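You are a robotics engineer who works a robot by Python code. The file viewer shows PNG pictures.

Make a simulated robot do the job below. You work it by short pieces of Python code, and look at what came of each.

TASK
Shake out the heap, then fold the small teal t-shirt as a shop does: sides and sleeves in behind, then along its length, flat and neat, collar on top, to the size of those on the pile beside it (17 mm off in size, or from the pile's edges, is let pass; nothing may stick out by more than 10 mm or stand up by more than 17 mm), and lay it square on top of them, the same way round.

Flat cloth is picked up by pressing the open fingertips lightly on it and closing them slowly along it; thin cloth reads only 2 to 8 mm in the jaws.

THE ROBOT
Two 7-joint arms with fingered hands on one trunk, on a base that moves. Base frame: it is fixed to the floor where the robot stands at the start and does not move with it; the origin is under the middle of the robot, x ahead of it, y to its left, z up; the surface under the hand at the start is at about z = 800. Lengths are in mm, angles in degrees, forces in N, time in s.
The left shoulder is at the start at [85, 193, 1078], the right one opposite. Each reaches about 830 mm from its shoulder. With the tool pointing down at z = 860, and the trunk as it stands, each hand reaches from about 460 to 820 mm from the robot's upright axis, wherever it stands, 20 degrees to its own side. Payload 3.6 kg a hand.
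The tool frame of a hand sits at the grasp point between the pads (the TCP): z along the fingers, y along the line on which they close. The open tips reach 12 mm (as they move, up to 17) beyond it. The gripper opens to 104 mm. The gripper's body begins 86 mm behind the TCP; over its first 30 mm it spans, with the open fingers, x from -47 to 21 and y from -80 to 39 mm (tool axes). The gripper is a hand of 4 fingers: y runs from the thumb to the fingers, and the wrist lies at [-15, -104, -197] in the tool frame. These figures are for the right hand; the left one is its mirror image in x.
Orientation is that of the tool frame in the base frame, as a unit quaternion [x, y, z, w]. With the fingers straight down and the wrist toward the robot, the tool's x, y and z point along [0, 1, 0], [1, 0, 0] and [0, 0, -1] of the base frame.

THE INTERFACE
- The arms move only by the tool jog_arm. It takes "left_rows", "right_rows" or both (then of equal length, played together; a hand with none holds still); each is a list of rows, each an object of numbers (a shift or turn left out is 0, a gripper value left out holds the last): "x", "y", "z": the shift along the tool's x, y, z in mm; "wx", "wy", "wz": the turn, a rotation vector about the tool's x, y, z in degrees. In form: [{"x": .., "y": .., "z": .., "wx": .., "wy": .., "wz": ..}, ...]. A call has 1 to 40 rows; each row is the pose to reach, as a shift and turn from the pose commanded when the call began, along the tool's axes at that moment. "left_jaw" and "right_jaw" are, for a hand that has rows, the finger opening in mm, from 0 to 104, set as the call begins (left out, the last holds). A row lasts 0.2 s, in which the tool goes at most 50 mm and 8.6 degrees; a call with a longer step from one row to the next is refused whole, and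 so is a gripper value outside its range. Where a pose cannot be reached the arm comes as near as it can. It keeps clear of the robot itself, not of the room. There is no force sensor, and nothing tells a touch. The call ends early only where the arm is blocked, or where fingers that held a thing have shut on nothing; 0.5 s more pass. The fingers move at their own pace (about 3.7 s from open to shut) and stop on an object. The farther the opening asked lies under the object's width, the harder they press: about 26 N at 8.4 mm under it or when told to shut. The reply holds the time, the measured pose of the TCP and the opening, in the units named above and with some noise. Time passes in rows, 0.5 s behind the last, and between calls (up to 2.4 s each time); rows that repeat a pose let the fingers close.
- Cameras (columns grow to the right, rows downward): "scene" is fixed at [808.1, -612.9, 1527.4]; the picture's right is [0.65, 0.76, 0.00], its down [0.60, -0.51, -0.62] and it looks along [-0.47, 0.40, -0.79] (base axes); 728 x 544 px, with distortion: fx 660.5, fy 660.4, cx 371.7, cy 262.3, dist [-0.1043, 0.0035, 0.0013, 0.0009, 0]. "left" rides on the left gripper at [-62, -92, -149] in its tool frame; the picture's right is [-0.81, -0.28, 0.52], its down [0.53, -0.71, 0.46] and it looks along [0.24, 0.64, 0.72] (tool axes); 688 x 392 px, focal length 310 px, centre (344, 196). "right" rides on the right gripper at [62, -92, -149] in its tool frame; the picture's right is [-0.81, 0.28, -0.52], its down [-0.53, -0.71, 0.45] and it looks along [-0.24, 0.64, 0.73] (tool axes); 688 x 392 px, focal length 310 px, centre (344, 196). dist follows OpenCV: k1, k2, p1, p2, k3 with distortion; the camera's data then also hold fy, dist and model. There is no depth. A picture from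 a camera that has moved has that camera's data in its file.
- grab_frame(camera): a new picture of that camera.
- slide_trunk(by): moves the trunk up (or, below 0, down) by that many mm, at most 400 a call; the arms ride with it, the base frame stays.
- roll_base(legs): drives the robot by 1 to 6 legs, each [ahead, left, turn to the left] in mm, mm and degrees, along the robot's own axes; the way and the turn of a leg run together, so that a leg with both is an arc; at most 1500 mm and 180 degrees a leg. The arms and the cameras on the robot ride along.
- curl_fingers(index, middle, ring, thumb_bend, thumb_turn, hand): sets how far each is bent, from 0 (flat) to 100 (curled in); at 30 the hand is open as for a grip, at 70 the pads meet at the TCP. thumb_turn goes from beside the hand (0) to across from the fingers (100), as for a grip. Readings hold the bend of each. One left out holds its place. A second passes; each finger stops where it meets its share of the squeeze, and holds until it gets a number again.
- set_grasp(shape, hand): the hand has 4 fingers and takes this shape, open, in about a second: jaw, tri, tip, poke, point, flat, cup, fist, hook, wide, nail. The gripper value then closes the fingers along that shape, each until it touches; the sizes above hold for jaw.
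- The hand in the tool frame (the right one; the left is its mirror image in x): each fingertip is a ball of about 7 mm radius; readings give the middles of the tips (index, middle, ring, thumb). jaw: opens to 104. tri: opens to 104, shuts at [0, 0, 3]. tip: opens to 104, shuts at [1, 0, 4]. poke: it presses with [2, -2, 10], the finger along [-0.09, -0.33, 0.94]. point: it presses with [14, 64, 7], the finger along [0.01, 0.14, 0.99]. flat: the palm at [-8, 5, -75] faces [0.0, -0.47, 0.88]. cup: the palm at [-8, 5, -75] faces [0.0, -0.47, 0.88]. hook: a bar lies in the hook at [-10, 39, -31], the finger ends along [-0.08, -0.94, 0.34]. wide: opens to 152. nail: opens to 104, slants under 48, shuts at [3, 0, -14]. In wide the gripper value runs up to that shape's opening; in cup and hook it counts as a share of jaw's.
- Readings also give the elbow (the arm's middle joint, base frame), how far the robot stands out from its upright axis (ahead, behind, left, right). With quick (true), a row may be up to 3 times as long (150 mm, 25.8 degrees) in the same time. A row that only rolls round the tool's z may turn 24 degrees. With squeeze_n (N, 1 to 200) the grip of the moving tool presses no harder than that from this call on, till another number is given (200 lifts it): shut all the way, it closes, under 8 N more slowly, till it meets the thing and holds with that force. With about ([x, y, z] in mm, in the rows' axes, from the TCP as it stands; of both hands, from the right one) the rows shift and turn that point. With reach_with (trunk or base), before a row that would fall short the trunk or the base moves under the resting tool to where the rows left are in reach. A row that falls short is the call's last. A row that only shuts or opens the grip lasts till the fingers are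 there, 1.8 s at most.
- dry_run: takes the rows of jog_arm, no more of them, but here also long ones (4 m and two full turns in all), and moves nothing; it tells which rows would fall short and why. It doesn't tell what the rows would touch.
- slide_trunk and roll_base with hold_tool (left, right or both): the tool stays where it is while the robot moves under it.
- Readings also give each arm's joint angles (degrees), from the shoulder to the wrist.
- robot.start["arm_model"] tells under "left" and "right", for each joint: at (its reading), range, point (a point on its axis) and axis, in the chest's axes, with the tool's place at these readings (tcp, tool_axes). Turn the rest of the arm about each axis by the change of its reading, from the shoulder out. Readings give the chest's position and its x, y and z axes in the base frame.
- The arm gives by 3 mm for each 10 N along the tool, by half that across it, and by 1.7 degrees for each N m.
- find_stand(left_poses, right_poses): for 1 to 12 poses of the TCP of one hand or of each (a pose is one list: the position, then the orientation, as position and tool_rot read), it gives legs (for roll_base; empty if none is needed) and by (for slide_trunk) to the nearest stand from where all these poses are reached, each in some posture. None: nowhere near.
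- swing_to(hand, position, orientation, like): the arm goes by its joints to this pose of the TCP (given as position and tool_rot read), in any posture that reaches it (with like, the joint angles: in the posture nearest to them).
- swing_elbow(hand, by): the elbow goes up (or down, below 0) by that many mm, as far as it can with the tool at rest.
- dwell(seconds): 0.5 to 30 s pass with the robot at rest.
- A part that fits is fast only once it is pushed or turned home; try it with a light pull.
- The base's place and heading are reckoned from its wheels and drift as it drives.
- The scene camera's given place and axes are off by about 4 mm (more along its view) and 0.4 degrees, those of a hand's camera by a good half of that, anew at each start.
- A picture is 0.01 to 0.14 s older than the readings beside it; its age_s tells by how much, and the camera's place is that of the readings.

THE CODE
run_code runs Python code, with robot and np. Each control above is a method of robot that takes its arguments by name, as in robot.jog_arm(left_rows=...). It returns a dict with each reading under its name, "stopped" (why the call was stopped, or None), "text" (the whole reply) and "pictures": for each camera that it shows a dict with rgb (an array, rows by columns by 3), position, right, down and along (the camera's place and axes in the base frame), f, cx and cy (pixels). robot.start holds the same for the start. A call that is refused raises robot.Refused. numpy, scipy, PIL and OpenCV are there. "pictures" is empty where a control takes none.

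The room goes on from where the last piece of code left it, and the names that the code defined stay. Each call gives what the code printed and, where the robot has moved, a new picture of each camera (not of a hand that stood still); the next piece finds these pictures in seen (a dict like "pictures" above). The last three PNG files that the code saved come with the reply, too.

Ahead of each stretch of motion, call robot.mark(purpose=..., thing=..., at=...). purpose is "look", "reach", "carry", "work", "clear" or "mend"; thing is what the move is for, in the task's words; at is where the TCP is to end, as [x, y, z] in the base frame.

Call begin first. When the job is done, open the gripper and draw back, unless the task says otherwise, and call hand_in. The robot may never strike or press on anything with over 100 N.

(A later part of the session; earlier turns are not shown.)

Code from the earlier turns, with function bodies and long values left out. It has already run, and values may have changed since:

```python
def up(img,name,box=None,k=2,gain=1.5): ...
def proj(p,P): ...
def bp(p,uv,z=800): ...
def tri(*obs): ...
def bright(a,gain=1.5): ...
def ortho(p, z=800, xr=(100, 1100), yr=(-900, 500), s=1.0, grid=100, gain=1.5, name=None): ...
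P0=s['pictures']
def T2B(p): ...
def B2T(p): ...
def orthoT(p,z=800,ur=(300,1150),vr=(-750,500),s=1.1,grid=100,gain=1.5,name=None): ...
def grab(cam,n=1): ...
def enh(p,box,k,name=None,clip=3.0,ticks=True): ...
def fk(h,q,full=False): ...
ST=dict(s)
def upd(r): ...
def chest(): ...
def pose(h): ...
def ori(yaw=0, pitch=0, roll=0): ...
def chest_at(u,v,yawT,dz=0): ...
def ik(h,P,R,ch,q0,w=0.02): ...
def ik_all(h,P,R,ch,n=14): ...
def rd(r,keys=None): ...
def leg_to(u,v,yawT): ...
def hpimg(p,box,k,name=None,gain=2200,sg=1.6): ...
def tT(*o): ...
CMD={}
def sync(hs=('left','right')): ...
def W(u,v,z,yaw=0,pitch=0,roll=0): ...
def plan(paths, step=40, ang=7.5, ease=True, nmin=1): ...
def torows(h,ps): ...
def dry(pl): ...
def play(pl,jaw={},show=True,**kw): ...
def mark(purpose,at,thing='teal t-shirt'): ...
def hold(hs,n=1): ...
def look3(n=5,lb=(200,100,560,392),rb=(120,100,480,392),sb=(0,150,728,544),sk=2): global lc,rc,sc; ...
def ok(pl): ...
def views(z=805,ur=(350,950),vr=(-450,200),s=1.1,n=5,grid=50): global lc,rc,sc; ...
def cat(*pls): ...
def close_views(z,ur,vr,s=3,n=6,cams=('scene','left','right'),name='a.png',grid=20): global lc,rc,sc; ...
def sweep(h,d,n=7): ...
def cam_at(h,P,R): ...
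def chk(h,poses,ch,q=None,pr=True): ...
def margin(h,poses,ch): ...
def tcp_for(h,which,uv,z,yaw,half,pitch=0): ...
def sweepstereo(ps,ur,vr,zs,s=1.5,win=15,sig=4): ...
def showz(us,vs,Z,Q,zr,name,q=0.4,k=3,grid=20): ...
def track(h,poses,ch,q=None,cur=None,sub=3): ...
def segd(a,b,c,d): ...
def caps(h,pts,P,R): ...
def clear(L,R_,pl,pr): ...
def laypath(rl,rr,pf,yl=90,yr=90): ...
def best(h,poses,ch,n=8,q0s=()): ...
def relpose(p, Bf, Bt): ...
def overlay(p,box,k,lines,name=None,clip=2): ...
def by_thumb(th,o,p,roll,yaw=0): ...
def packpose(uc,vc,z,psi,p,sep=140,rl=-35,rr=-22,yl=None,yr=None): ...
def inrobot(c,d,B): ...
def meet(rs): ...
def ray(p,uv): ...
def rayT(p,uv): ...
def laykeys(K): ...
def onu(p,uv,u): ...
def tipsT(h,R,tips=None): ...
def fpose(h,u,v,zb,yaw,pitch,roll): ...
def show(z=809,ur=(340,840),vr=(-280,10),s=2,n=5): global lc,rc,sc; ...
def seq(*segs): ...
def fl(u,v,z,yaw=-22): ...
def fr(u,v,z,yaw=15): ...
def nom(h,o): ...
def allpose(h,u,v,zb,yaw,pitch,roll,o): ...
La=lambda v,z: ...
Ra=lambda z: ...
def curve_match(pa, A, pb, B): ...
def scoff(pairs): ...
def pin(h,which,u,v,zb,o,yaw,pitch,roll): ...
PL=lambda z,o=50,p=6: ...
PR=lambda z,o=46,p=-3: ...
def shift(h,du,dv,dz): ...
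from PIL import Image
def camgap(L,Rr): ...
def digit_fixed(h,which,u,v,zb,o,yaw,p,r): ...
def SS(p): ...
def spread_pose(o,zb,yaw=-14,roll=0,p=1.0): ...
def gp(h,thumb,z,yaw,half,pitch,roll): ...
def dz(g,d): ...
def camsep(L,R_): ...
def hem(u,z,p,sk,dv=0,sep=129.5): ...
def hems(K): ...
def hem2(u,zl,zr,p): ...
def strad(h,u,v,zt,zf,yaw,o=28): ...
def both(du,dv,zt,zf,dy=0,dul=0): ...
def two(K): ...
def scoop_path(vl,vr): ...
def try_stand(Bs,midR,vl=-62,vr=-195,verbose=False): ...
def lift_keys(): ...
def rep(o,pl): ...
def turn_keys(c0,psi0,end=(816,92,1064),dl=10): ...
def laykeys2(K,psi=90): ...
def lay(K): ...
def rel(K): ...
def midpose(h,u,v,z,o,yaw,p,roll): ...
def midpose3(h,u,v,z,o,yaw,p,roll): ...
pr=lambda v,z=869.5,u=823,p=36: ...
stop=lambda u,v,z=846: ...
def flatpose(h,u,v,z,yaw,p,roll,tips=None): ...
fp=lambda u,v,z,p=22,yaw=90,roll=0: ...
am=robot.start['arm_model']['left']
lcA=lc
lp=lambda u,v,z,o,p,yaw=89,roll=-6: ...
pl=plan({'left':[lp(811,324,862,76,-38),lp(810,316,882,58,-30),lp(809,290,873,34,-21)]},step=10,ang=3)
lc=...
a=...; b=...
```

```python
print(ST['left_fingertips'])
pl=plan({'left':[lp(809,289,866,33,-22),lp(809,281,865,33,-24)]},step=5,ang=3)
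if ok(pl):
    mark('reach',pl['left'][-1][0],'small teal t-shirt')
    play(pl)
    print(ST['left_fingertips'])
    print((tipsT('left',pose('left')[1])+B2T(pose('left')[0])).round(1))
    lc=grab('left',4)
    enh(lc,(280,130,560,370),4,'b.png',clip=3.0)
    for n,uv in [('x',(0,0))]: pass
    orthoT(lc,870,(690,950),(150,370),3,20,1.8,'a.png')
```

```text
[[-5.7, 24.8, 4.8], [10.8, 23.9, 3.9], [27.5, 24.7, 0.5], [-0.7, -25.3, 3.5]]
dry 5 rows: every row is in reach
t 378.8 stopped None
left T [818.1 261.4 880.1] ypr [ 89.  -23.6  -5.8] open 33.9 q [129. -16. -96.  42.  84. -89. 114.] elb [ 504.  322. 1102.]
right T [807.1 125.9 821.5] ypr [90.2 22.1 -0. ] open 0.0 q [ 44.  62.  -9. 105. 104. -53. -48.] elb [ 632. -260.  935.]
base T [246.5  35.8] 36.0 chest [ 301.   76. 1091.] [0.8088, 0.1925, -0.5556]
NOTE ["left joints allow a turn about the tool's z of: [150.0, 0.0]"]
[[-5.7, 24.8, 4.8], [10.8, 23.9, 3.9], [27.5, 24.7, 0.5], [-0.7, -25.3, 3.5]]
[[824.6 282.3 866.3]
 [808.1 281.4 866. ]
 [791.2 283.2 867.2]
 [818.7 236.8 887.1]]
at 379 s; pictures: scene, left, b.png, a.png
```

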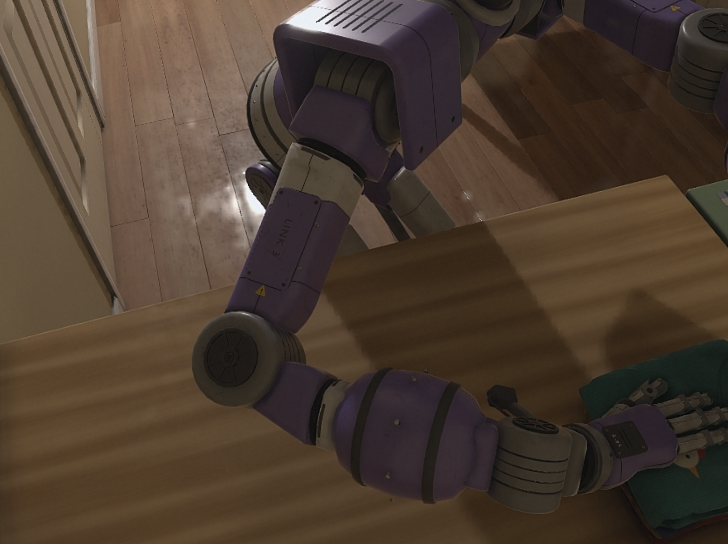

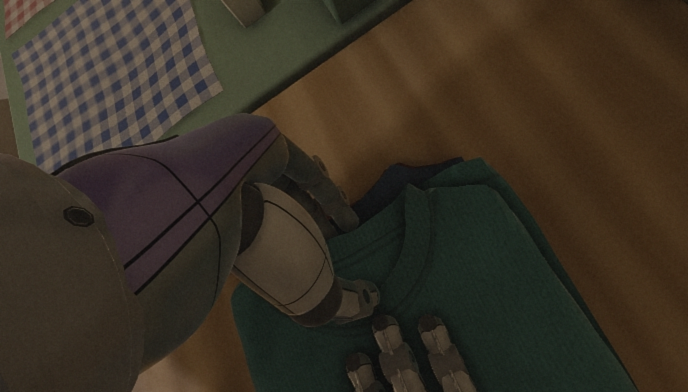

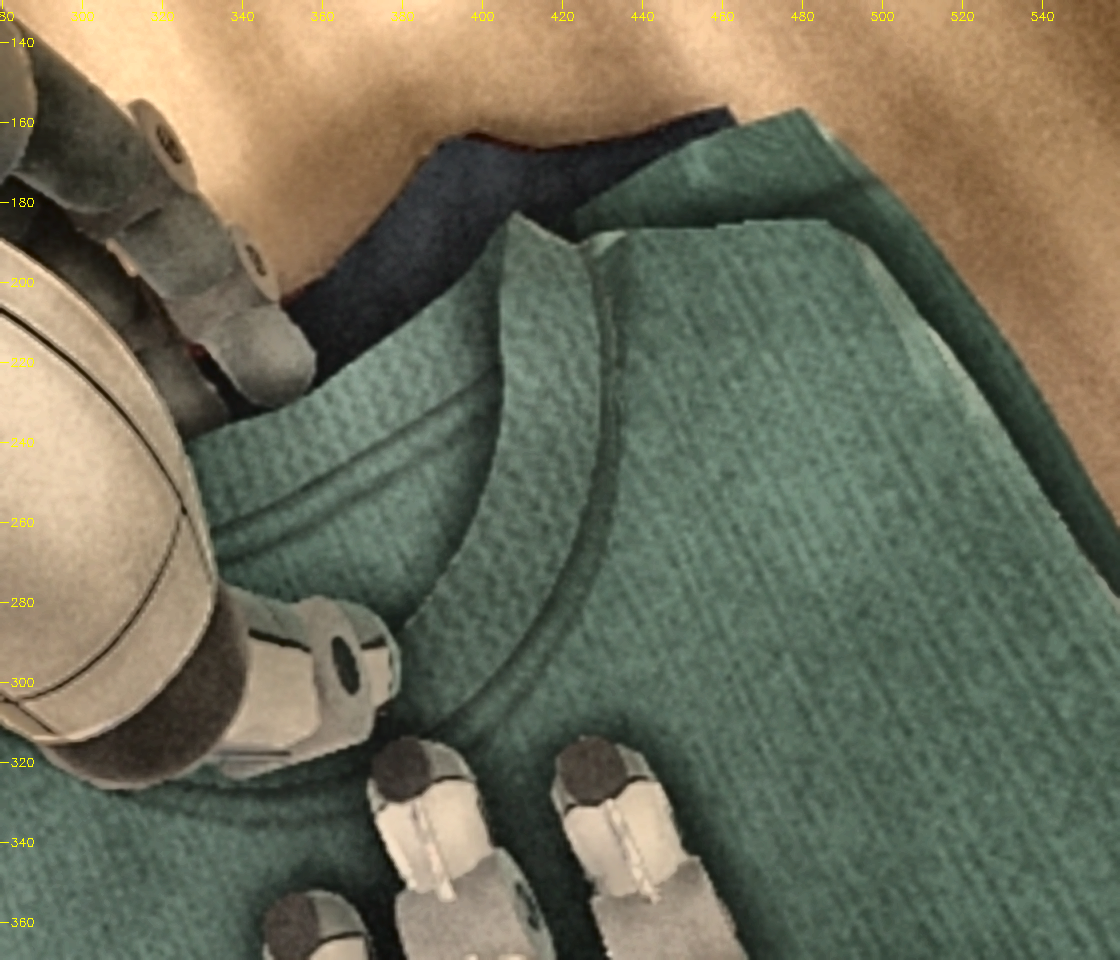

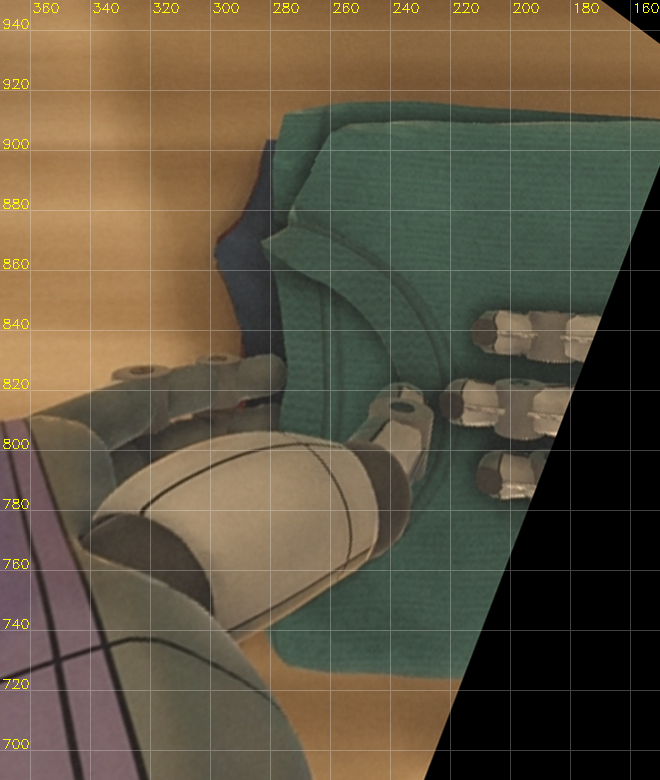

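```python
print(B2T(CMD['left'][0]).round(1),B2T(pose('left')[0]).round(1))
K=[lp(809,v,z,o,p) for v,z,o,p in [(279,864.5,30,-25),(276,864,25,-26),(273,864,20,-27),(270,864,14,-28),(268,864.5,9,-28),(267,865,5,-28),(267,865.5,4,-28),(267,865.5,4,-28)]]
pl={'left':K}
if ok(pl):
    mark('reach',pl['left'][-1][0],'small teal t-shirt')
    play(pl,{'left':0})
    print(ST['left_fingertips'])
    print((tipsT('left',pose('left')[1])+B2T(pose('left')[0])).round(1))
    lc=grab('left',4)
    enh(lc,(260,110,540,350),4,'b.png',clip=3.0)
    orthoT(lc,870,(690,950),(150,370),3,20,1.8,'a.png')
```

```text
[819.1 260.8 878.3] [818.1 261.4 880.1]
dry 8 rows: every row is in reach
t 380.8 stopped None
left T [819.1 259.  874.9] ypr [ 88.7 -28.2  -6.3] open 0.0 q [127. -14. -94.  42.  85. -88. 113.] elb [ 502.  332. 1095.]
right T [807.2 125.8 821.7] ypr [90.2 22.1 -0. ] open 0.0 q [ 44.  62.  -9. 105. 104. -53. -48.] elb [ 632. -260.  935.]
base T [246.5  35.8] 36.0 chest [ 301.   76. 1091.] [0.8088, 0.1925, -0.5556]
NOTE ["left joints allow a turn about the tool's z of: [150.0, 0.0]"]
[[-6.2, 2.6, 3.9], [12.3, 2.8, 4.1], [27.6, 0.5, 0.4], [0.6, -10.0, 5.3]]
[[825.7 259.7 870.9]
 [807.3 259.2 868.8]
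 [791.7 258.5 871.7]
 [818.8 247.7 874.9]]
at 381 s; pictures: scene, left, b.png, a.png
```

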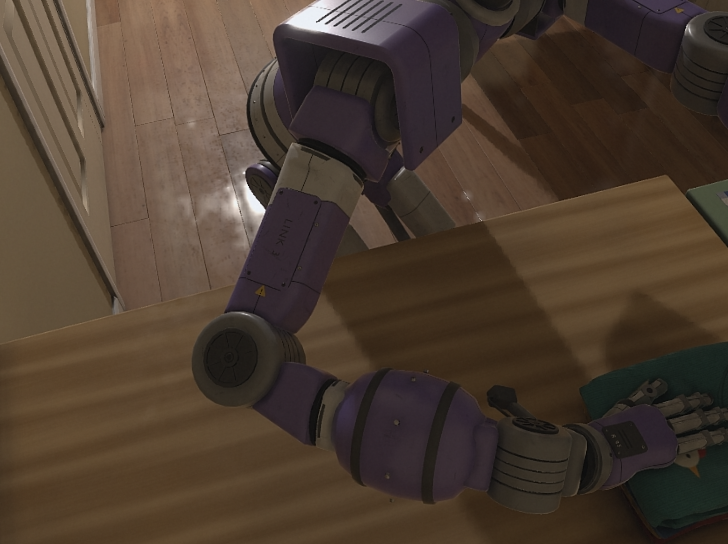

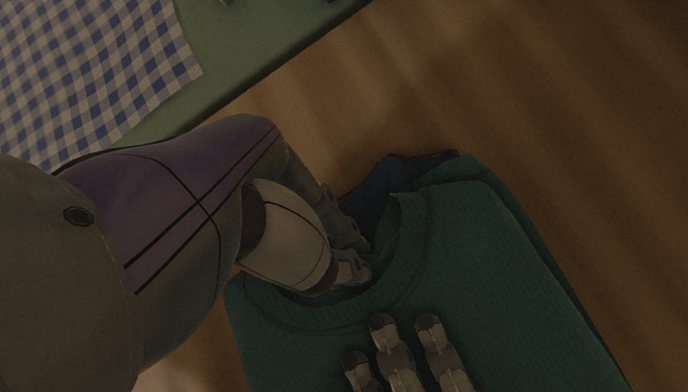

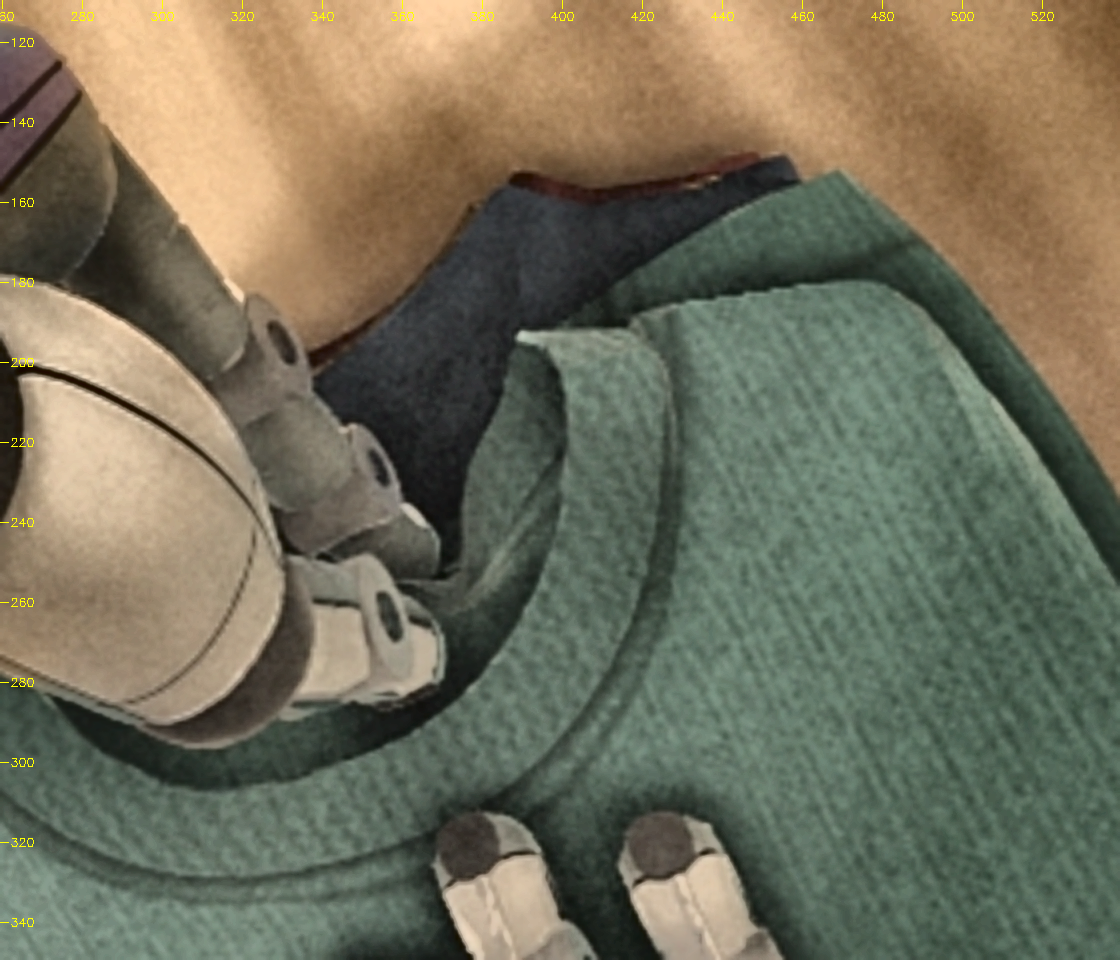

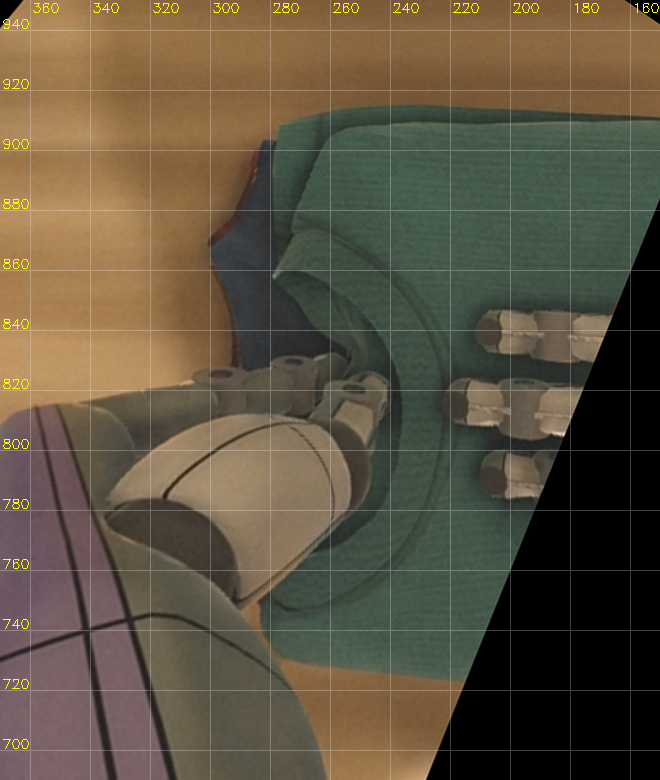

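```python
K=[(shift('left',0,8,5),shift('right',0,0,0)),(shift('left',0,18,10),shift('right',0,-2,14)),(shift('left',0,24,14),shift('right',0,-10,40))]
pl=plan(two(K),step=10)
if ok(pl):
    mark('work',pl['left'][-1][0],'small teal t-shirt')
    play(pl)
    print(ST['left_fingertips'])
    print((tipsT('left',pose('left')[1])+B2T(pose('left')[0])).round(1))
    lc=grab('left',4); rc=grab('right',4); sc=grab('scene',4)
    enh(lc,(240,110,540,392),3.5,'b.png',clip=3.0)
    orthoT(lc,870,(690,950),(150,370),3,20,1.8,'a.png')
    enh(rc,(130,60,460,392),3,'c.png',clip=3.0)
```

```text
dry 7 rows: every row is in reach
t 385.0 stopped None
left T [818.8 283.9 887.9] ypr [ 88.8 -28.1  -6.2] open 0.0 q [128. -12. -93.  41.  85. -89. 109.] elb [ 498.  342. 1101.]
right T [806.4 116.  860.9] ypr [90.2 22.1 -0. ] open 0.0 q [ 44.  66.  -6. 108. 106. -55. -44.] elb [ 635. -271.  956.]
base T [246.5  35.8] 36.0 chest [ 301.   76. 1091.] [0.8087, 0.1925, -0.5558]
NOTE ["left joints allow a turn about the tool's z of: [140.0, 0.0]", "right joints allow a turn about the tool's z of: [180.0, -150.0]"]
[[-5.5, 4.3, 4.0], [12.3, 2.8, 4.1], [27.6, 0.5, 0.4], [1.6, -7.8, 3.7]]
[[824.7 286.  882.9]
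 [807.  284.1 881.8]
 [791.4 283.3 884.7]
 [817.4 275.2 888.2]]
at 385 s; pictures: scene, right, left, b.png, a.png, c.png
```

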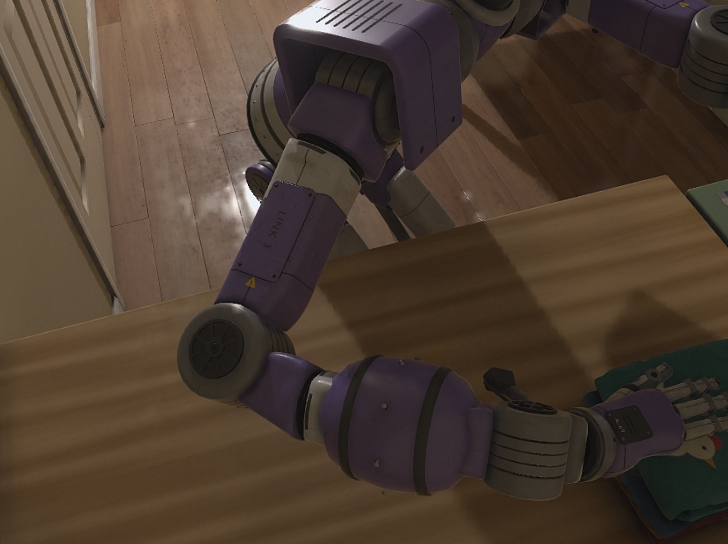

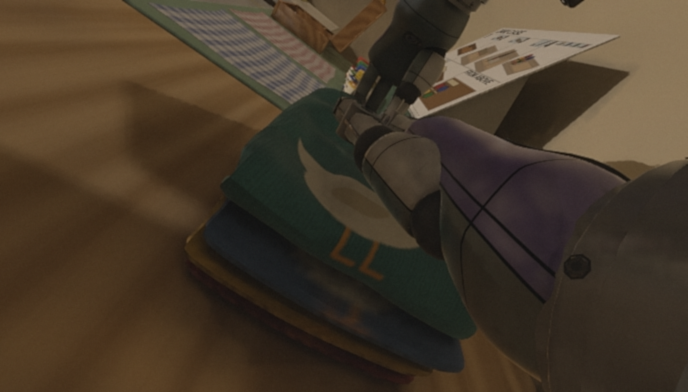

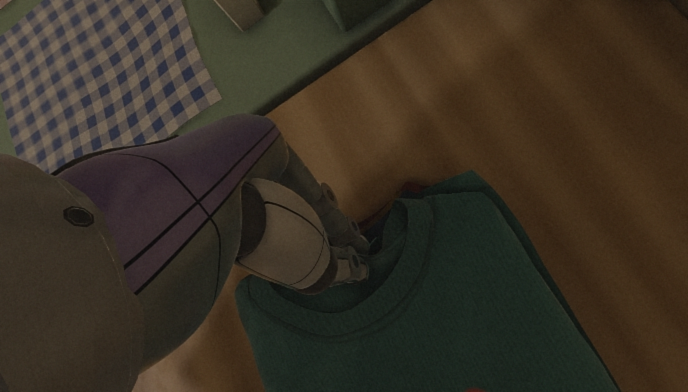

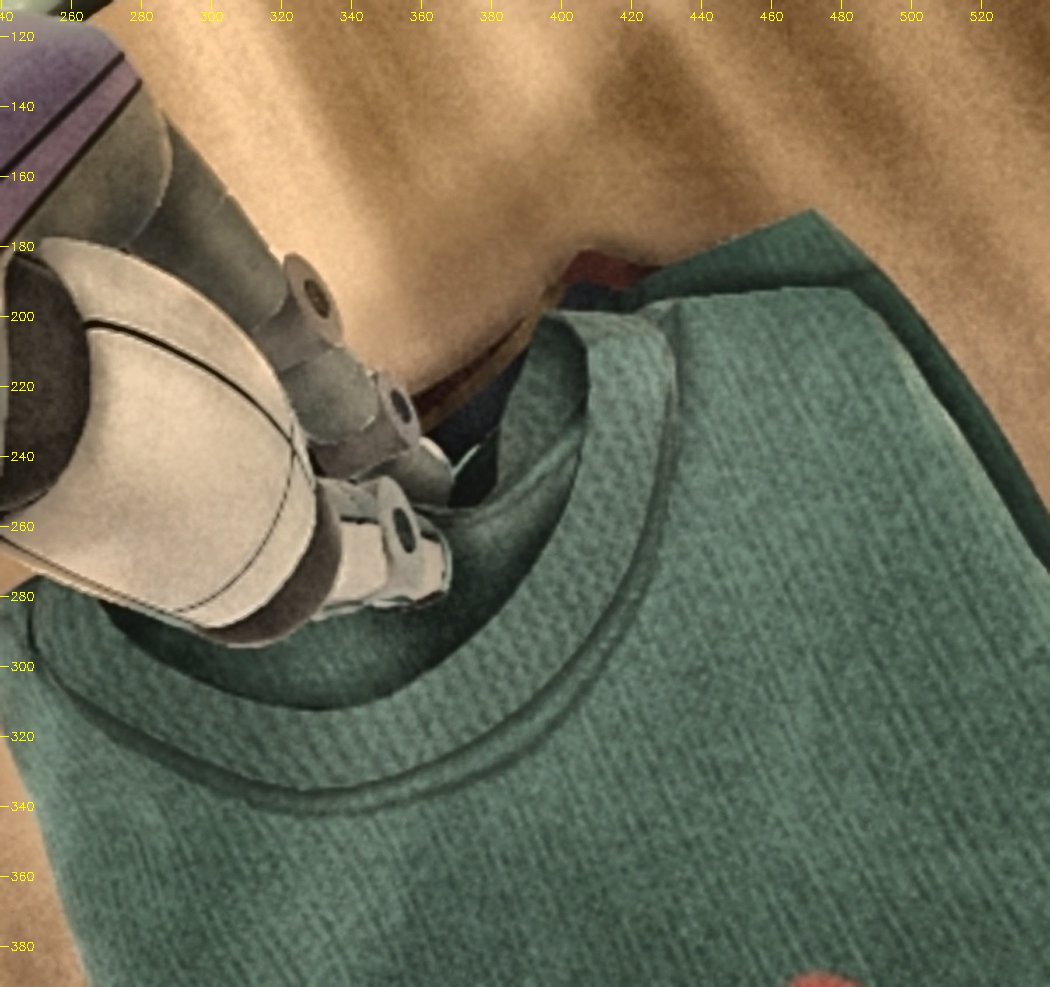

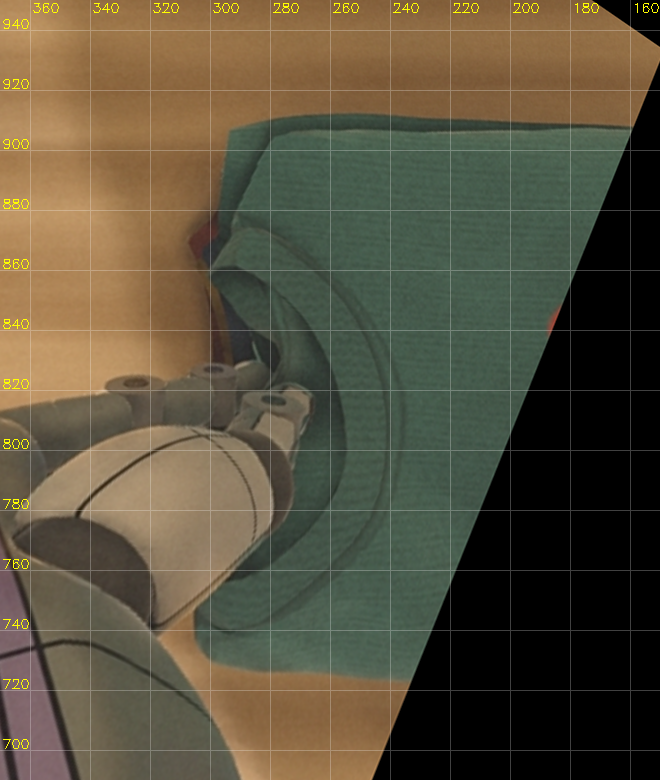

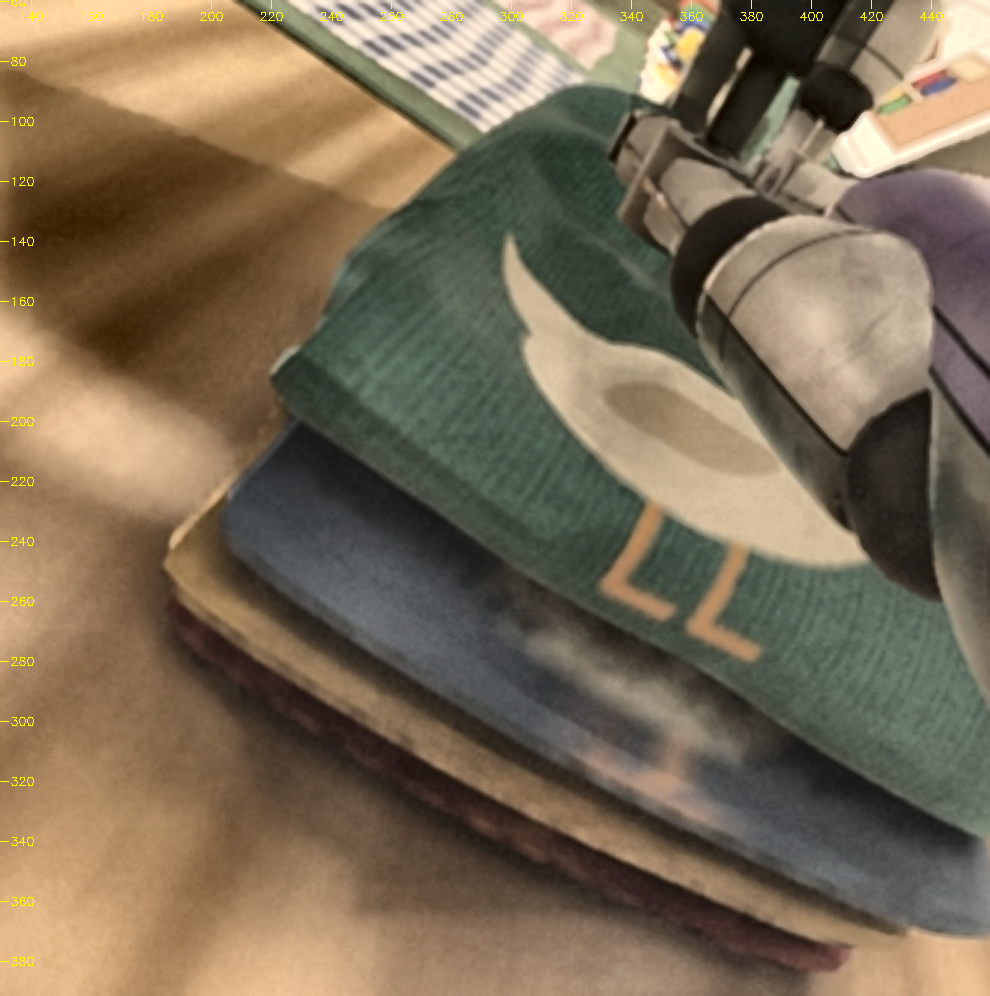

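```python
enh(sc,(560,320,728,544),4.5,'a.png',clip=2.0)
A=orthoT(SS(sc),862,(690,950),(50,250),3,20,1.8); B=orthoT(rc,862,(690,950),(50,250),3,20,1.8)
Image.fromarray(np.hstack([A,B])).save('b.png')
A=orthoT(SS(sc),850,(690,950),(50,250),3,20,1.8); B=orthoT(rc,850,(690,950),(50,250),3,20,1.8)
Image.fromarray(np.hstack([A,B])).save('c.png')
print(B2T(bp(lc,(401.5,189.5),849)),B2T(bp(lc,(406,181),812)),B2T(bp(lc,(396,199),878)),B2T(bp(lc,(471.5,169.5),876)))
print(B2T(bp(lcA,(393,161.5),812)))
```

```text
[864.8969053  307.26141702 849.        ] [871.8363326 317.1543246 812.       ] [858.91345147 299.45603012 878.        ] [905.22747796 292.91171278 876.        ]
[871.37975889 317.50030237 812.        ]
at 385 s; pictures: a.png, b.png, c.png
```

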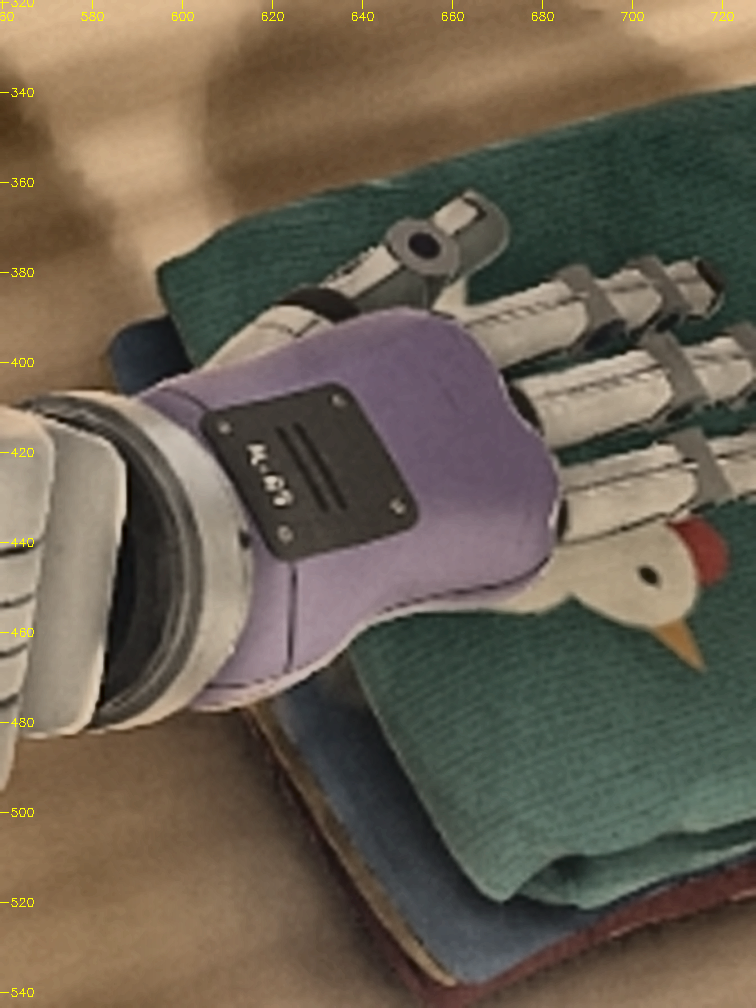

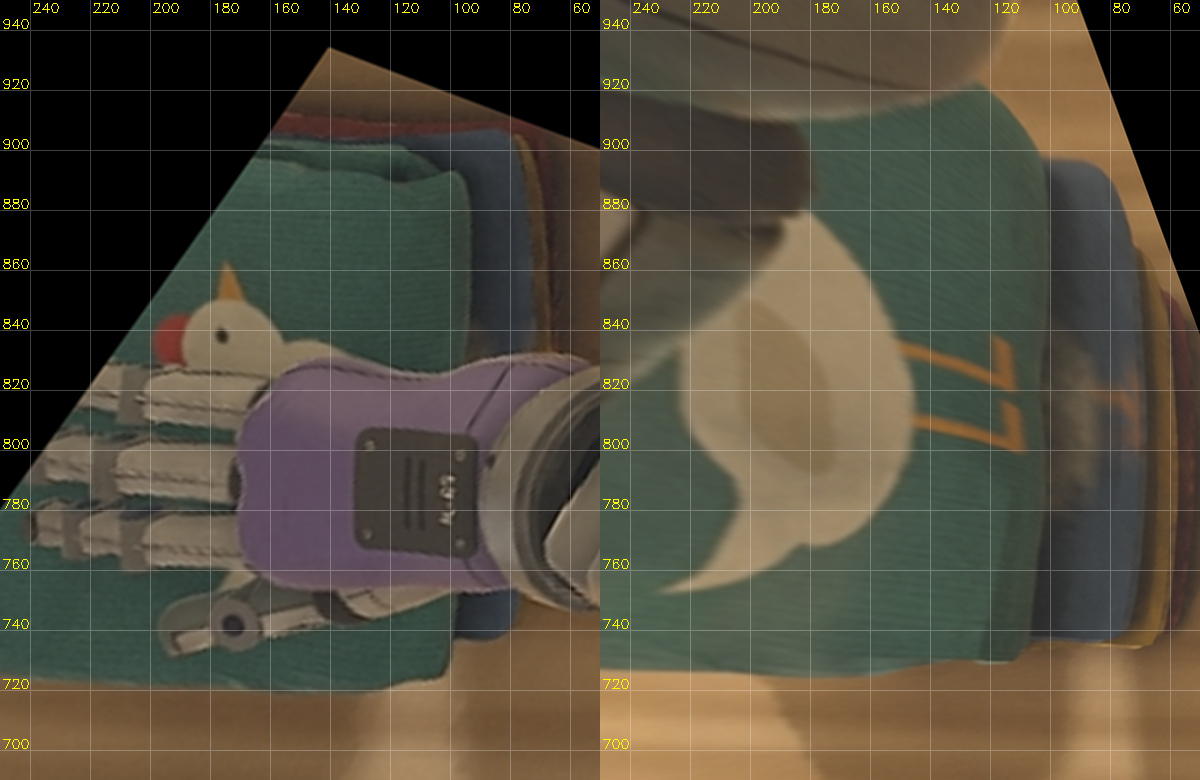

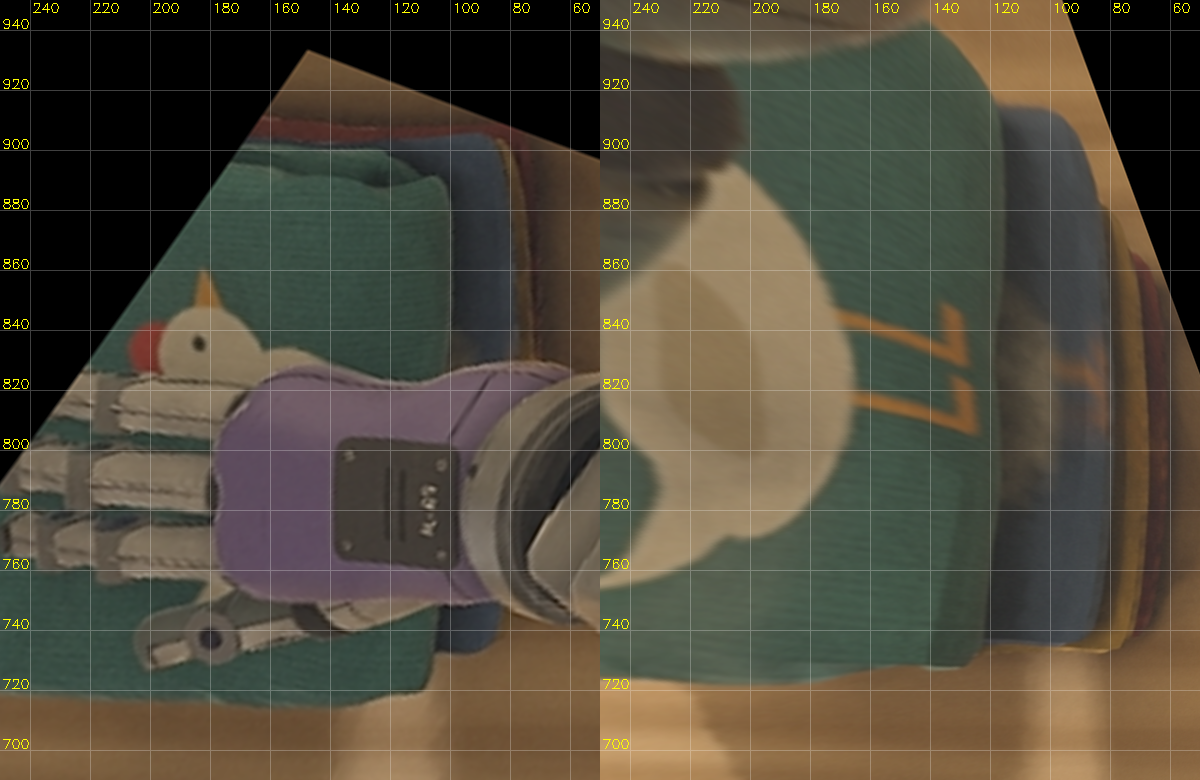

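```python
A=orthoT(SS(sc),852,(690,950),(50,250),3,20,1.8); B=orthoT(SS(P0),852,(690,950),(50,250),3,20,1.8)
Image.fromarray(np.hstack([A,B])).save('a.png')
a=enh(sc,(570,370,728,544),4,clip=2.0); b=enh(P0,(570,370,728,544),4,clip=2.0)
Image.fromarray(np.hstack([a,b])).save('b.png')
```

```text
Traceback (most recent call last):
  File "code203", line 2, in <module>
    A=orthoT(SS(sc),852,(690,950),(50,250),3,20,1.8); B=orthoT(SS(P0),852,(690,950),(50,250),3,20,1.8)
                                                        ~~~~~~^^^^^^^^^^^^^^^^^^^^^^^^^^^^^^^^^^^^^^^^
  File "code3", line 11, in orthoT
    uv=proj(p,Pw).astype(np.float32)
       ~~~~^^^^^^
  File "code2", line 5, in proj
    z=d@p['along']; x=(d@p['right'])/z; y=(d@p['down'])/z
        ~^^^^^^^^^
KeyError: 'along'
at 385 s; pictures: none, as the robot has not moved
```

```python
print(type(P0), list(P0.keys()) if isinstance(P0,dict) else P0.shape)
p0=dict(sc); p0['rgb']=np.asarray(P0['rgb'],np.float32)
A=orthoT(SS(sc),852,(690,950),(50,250),3,20,1.8); B=orthoT(SS(p0),852,(690,950),(50,250),3,20,1.8)
Image.fromarray(np.hstack([A,B])).save('a.png')
a=enh(sc,(570,370,728,544),4,clip=2.0); b=enh(p0,(570,370,728,544),4,clip=2.0)
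Image.fromarray(np.hstack([a,b])).save('b.png')
```

```text
<class 'dict'> ['scene', 'right', 'left']
Traceback (most recent call last):
  File "code204", line 3, in <module>
    p0=dict(sc); p0['rgb']=np.asarray(P0['rgb'],np.float32)
                                      ~~^^^^^^^
KeyError: 'rgb'
at 385 s; pictures: none, as the robot has not moved
```

```python
p0=dict(sc); p0['rgb']=np.asarray(P0['scene']['rgb'],np.float32)
A=orthoT(SS(sc),852,(690,950),(50,250),3,20,1.8); B=orthoT(SS(p0),852,(690,950),(50,250),3,20,1.8)
Image.fromarray(np.hstack([A,B])).save('a.png')
a=enh(sc,(570,370,728,544),4,clip=2.0); b=enh(p0,(570,370,728,544),4,clip=2.0)
Image.fromarray(np.hstack([a,b])).save('b.png')
```

```text
at 385 s; pictures: a.png, b.png
```

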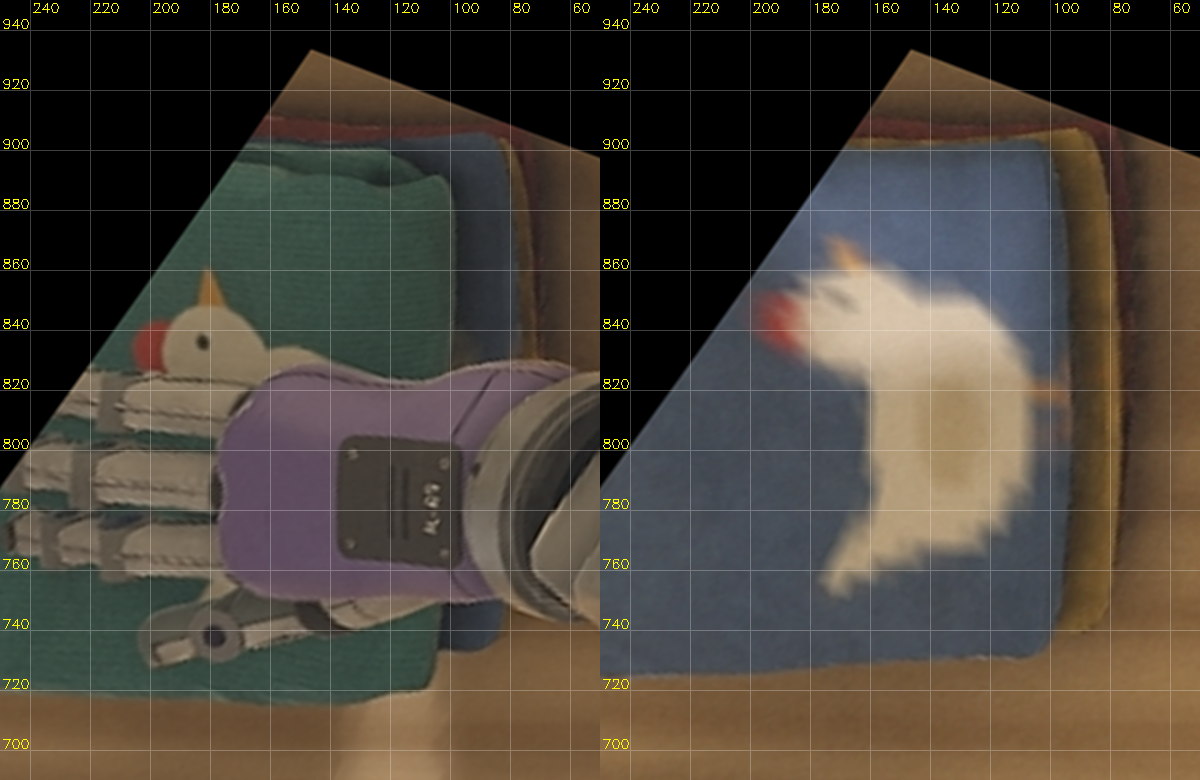

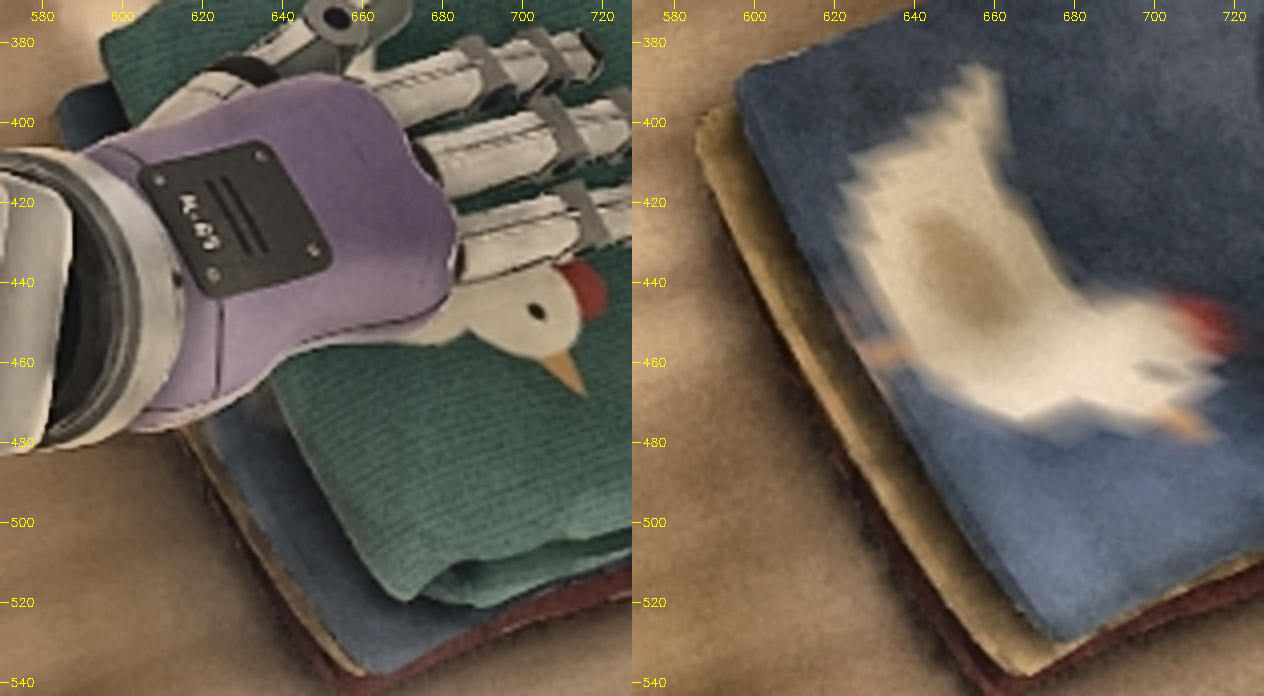

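```python
a=enh(sc,(570,350,650,430),8,clip=3.0); b=enh(rc,(180,150,260,230),8,clip=3.0)
Image.fromarray(np.hstack([a,b])).save('a.png')
print(B2T(rc['position']))
print('corner',tT((SS(sc),(594.3,380)),(rc,(219.5,184))))
print('corner top',tT((SS(sc),(596,377.5)),(rc,(227,176))))
enh(lc,(320,170,440,290),8,'b.png',clip=4.0)
```

```text
[745.90486493 -25.37109537 964.6       ]
corner (array([731.3,  94.3, 876.5]), array([0.2, 0.2]))
corner top (array([732. ,  94.2, 882.5]), array([0.7, 0.7]))
at 385 s; pictures: a.png, b.png
```

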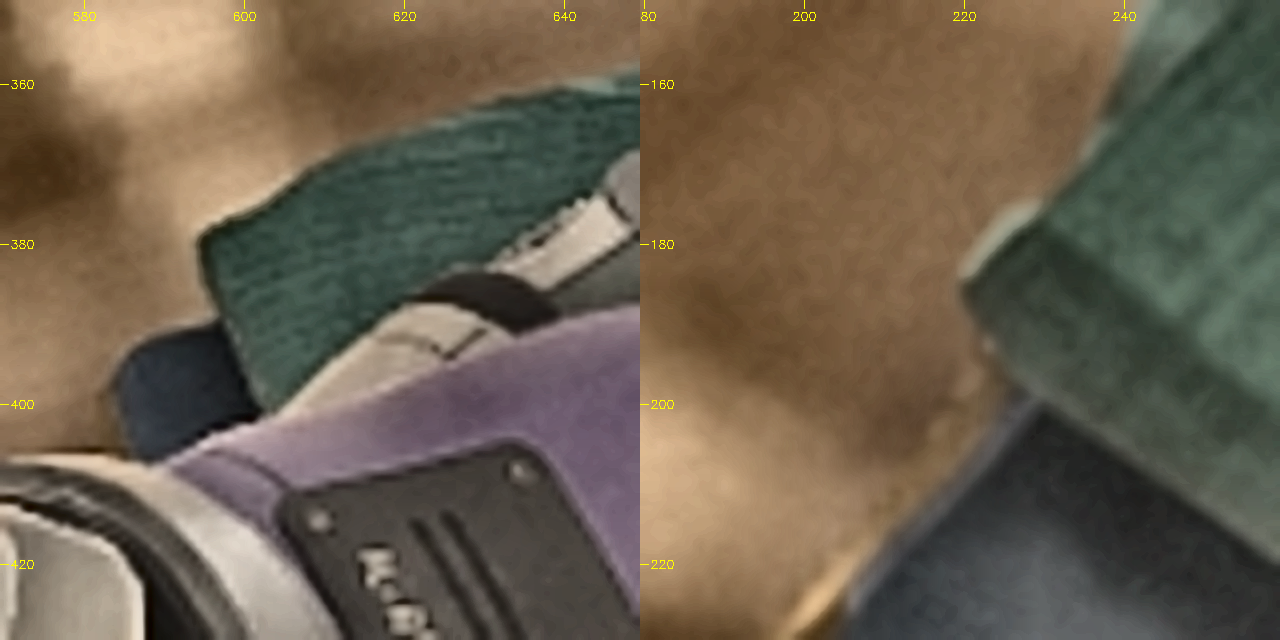

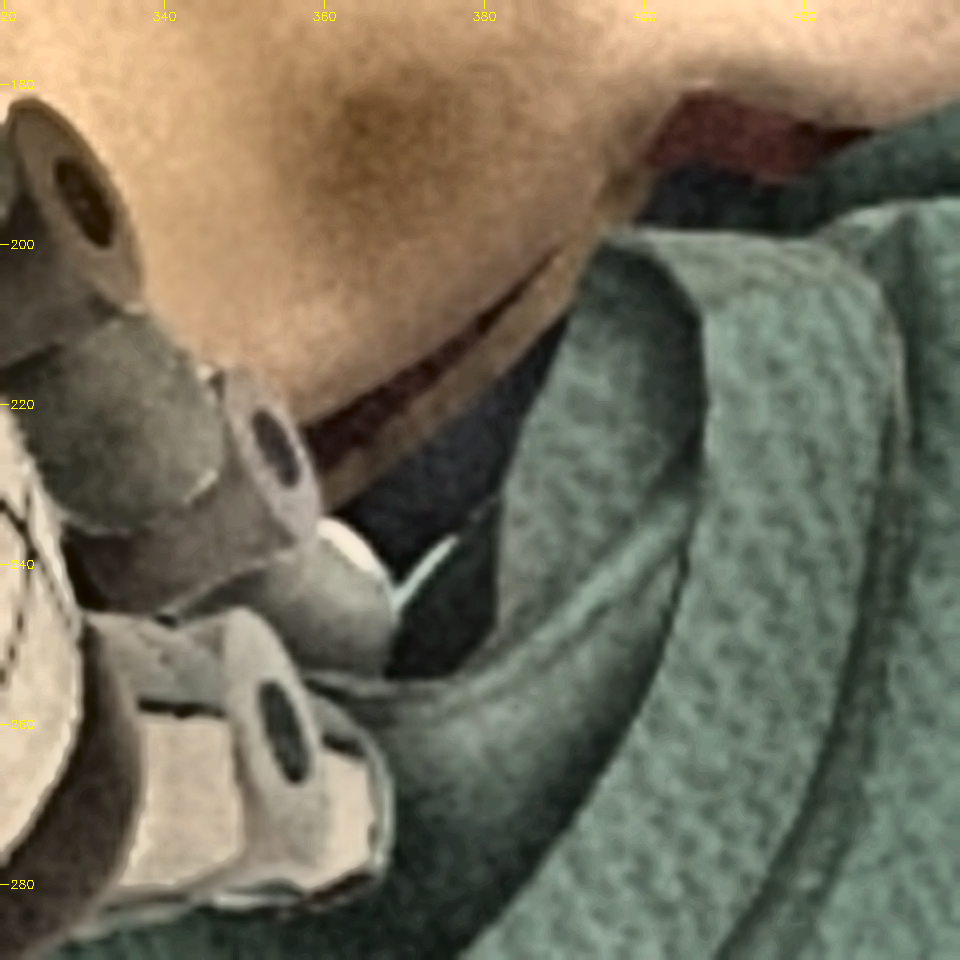

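```python
c=B2T(CMD['left'][0]); print(c)
for pe in (5,-5):
    pl=plan({'left':[W(c[0],c[1]+1,c[2]+8,89,-18,-6),W(c[0],c[1]+4,c[2]+10,89,pe,-6)]},step=10,ang=6)
    print(pe,camsep(pl['left'][-1],CMD['right']))
    if ok(pl): break
```

```text
[819.36361294 284.56510373 887.3362316 ]
5 251
dry 7 rows: every row is in reach
at 388 s; pictures: scene
```

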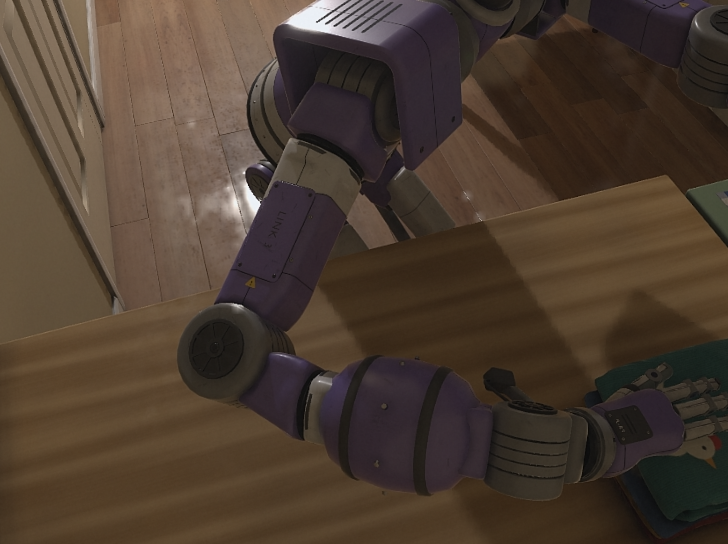

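```python
pl=plan({'left':[W(c[0],c[1]-1,c[2]+8,89,-16,-6),W(c[0],c[1]-3,c[2]+11,89,5,-6)]},step=10,ang=6)
if ok(pl):
    mark('work',pl['left'][-1][0],'small teal t-shirt')
    play(pl)
    print((tipsT('left',pose('left')[1])+B2T(pose('left')[0])).round(1))
    lc=grab('left',4); rc=grab('right',4); sc=grab('scene',4)
    enh(lc,(220,110,560,392),3,'b.png',clip=3.0)
    orthoT(lc,876,(690,950),(50,370),3,20,1.8,'a.png')
    enh(rc,(130,60,460,392),3,'c.png',clip=3.0)
```

```text
dry 7 rows: left hand would fall short: row 7 (row 7: the arm would meet the robot's body; short by 0.0 mm and 5.0 degrees; the last pose is in reach with the trunk moved by -150.0 mm; with reach_with the robot looks for a place from which the rows are in reach)
left fingertips at the last pose, as now bent (base frame): [[871.0, -52.0, 895.0], [854.0, -44.0, 893.0], [838.0, -41.0, 894.0], [860.0, -59.0, 894.0]]
at 390 s; pictures: scene
```

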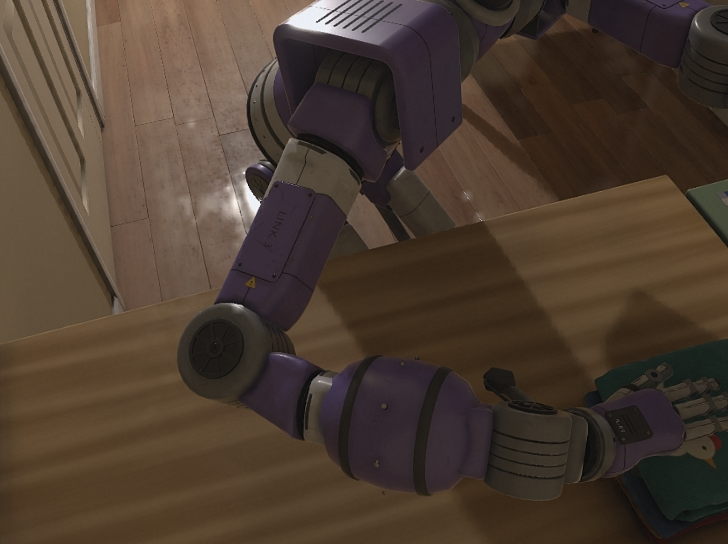

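```python
pl=plan({'left':[W(c[0],c[1]-1,c[2]+8,89,-18,-6),W(c[0],c[1]-2,c[2]+11,89,-3,-6)]},step=10,ang=6)
if ok(pl):
    mark('work',pl['left'][-1][0],'small teal t-shirt')
    play(pl)
    print((tipsT('left',pose('left')[1])+B2T(pose('left')[0])).round(1))
    lc=grab('left',4); rc=grab('right',4); sc=grab('scene',4)
    enh(lc,(220,110,560,392),3,'b.png',clip=3.0)
    orthoT(lc,876,(690,950),(50,370),3,20,1.8,'a.png')
    enh(rc,(130,60,460,392),3,'c.png',clip=3.0)
```

```text
dry 6 rows: every row is in reach
t 394.2 stopped None
left T [818.9 281.3 898.6] ypr [88.8 -3.  -5.8] open 0.0 q [ 127.  -21.  -91.   41.   60. -100.  114.] elb [ 512.  291. 1094.]
right T [806.5 116.  860.6] ypr [90.2 22.  -0. ] open 0.0 q [ 44.  66.  -6. 108. 106. -55. -44.] elb [ 635. -270.  956.]
base T [246.5  35.8] 36.0 chest [ 301.   76. 1092.] [0.8093, 0.1927, -0.5548]
NOTE ["left joints allow a turn about the tool's z of: [160.0, 0.0]"]
[[824.8 285.3 895. ]
 [807.1 284.1 893.1]
 [791.5 282.3 895.4]
 [817.5 273.4 895.2]]
at 395 s; pictures: scene, left, b.png, a.png, c.png
```

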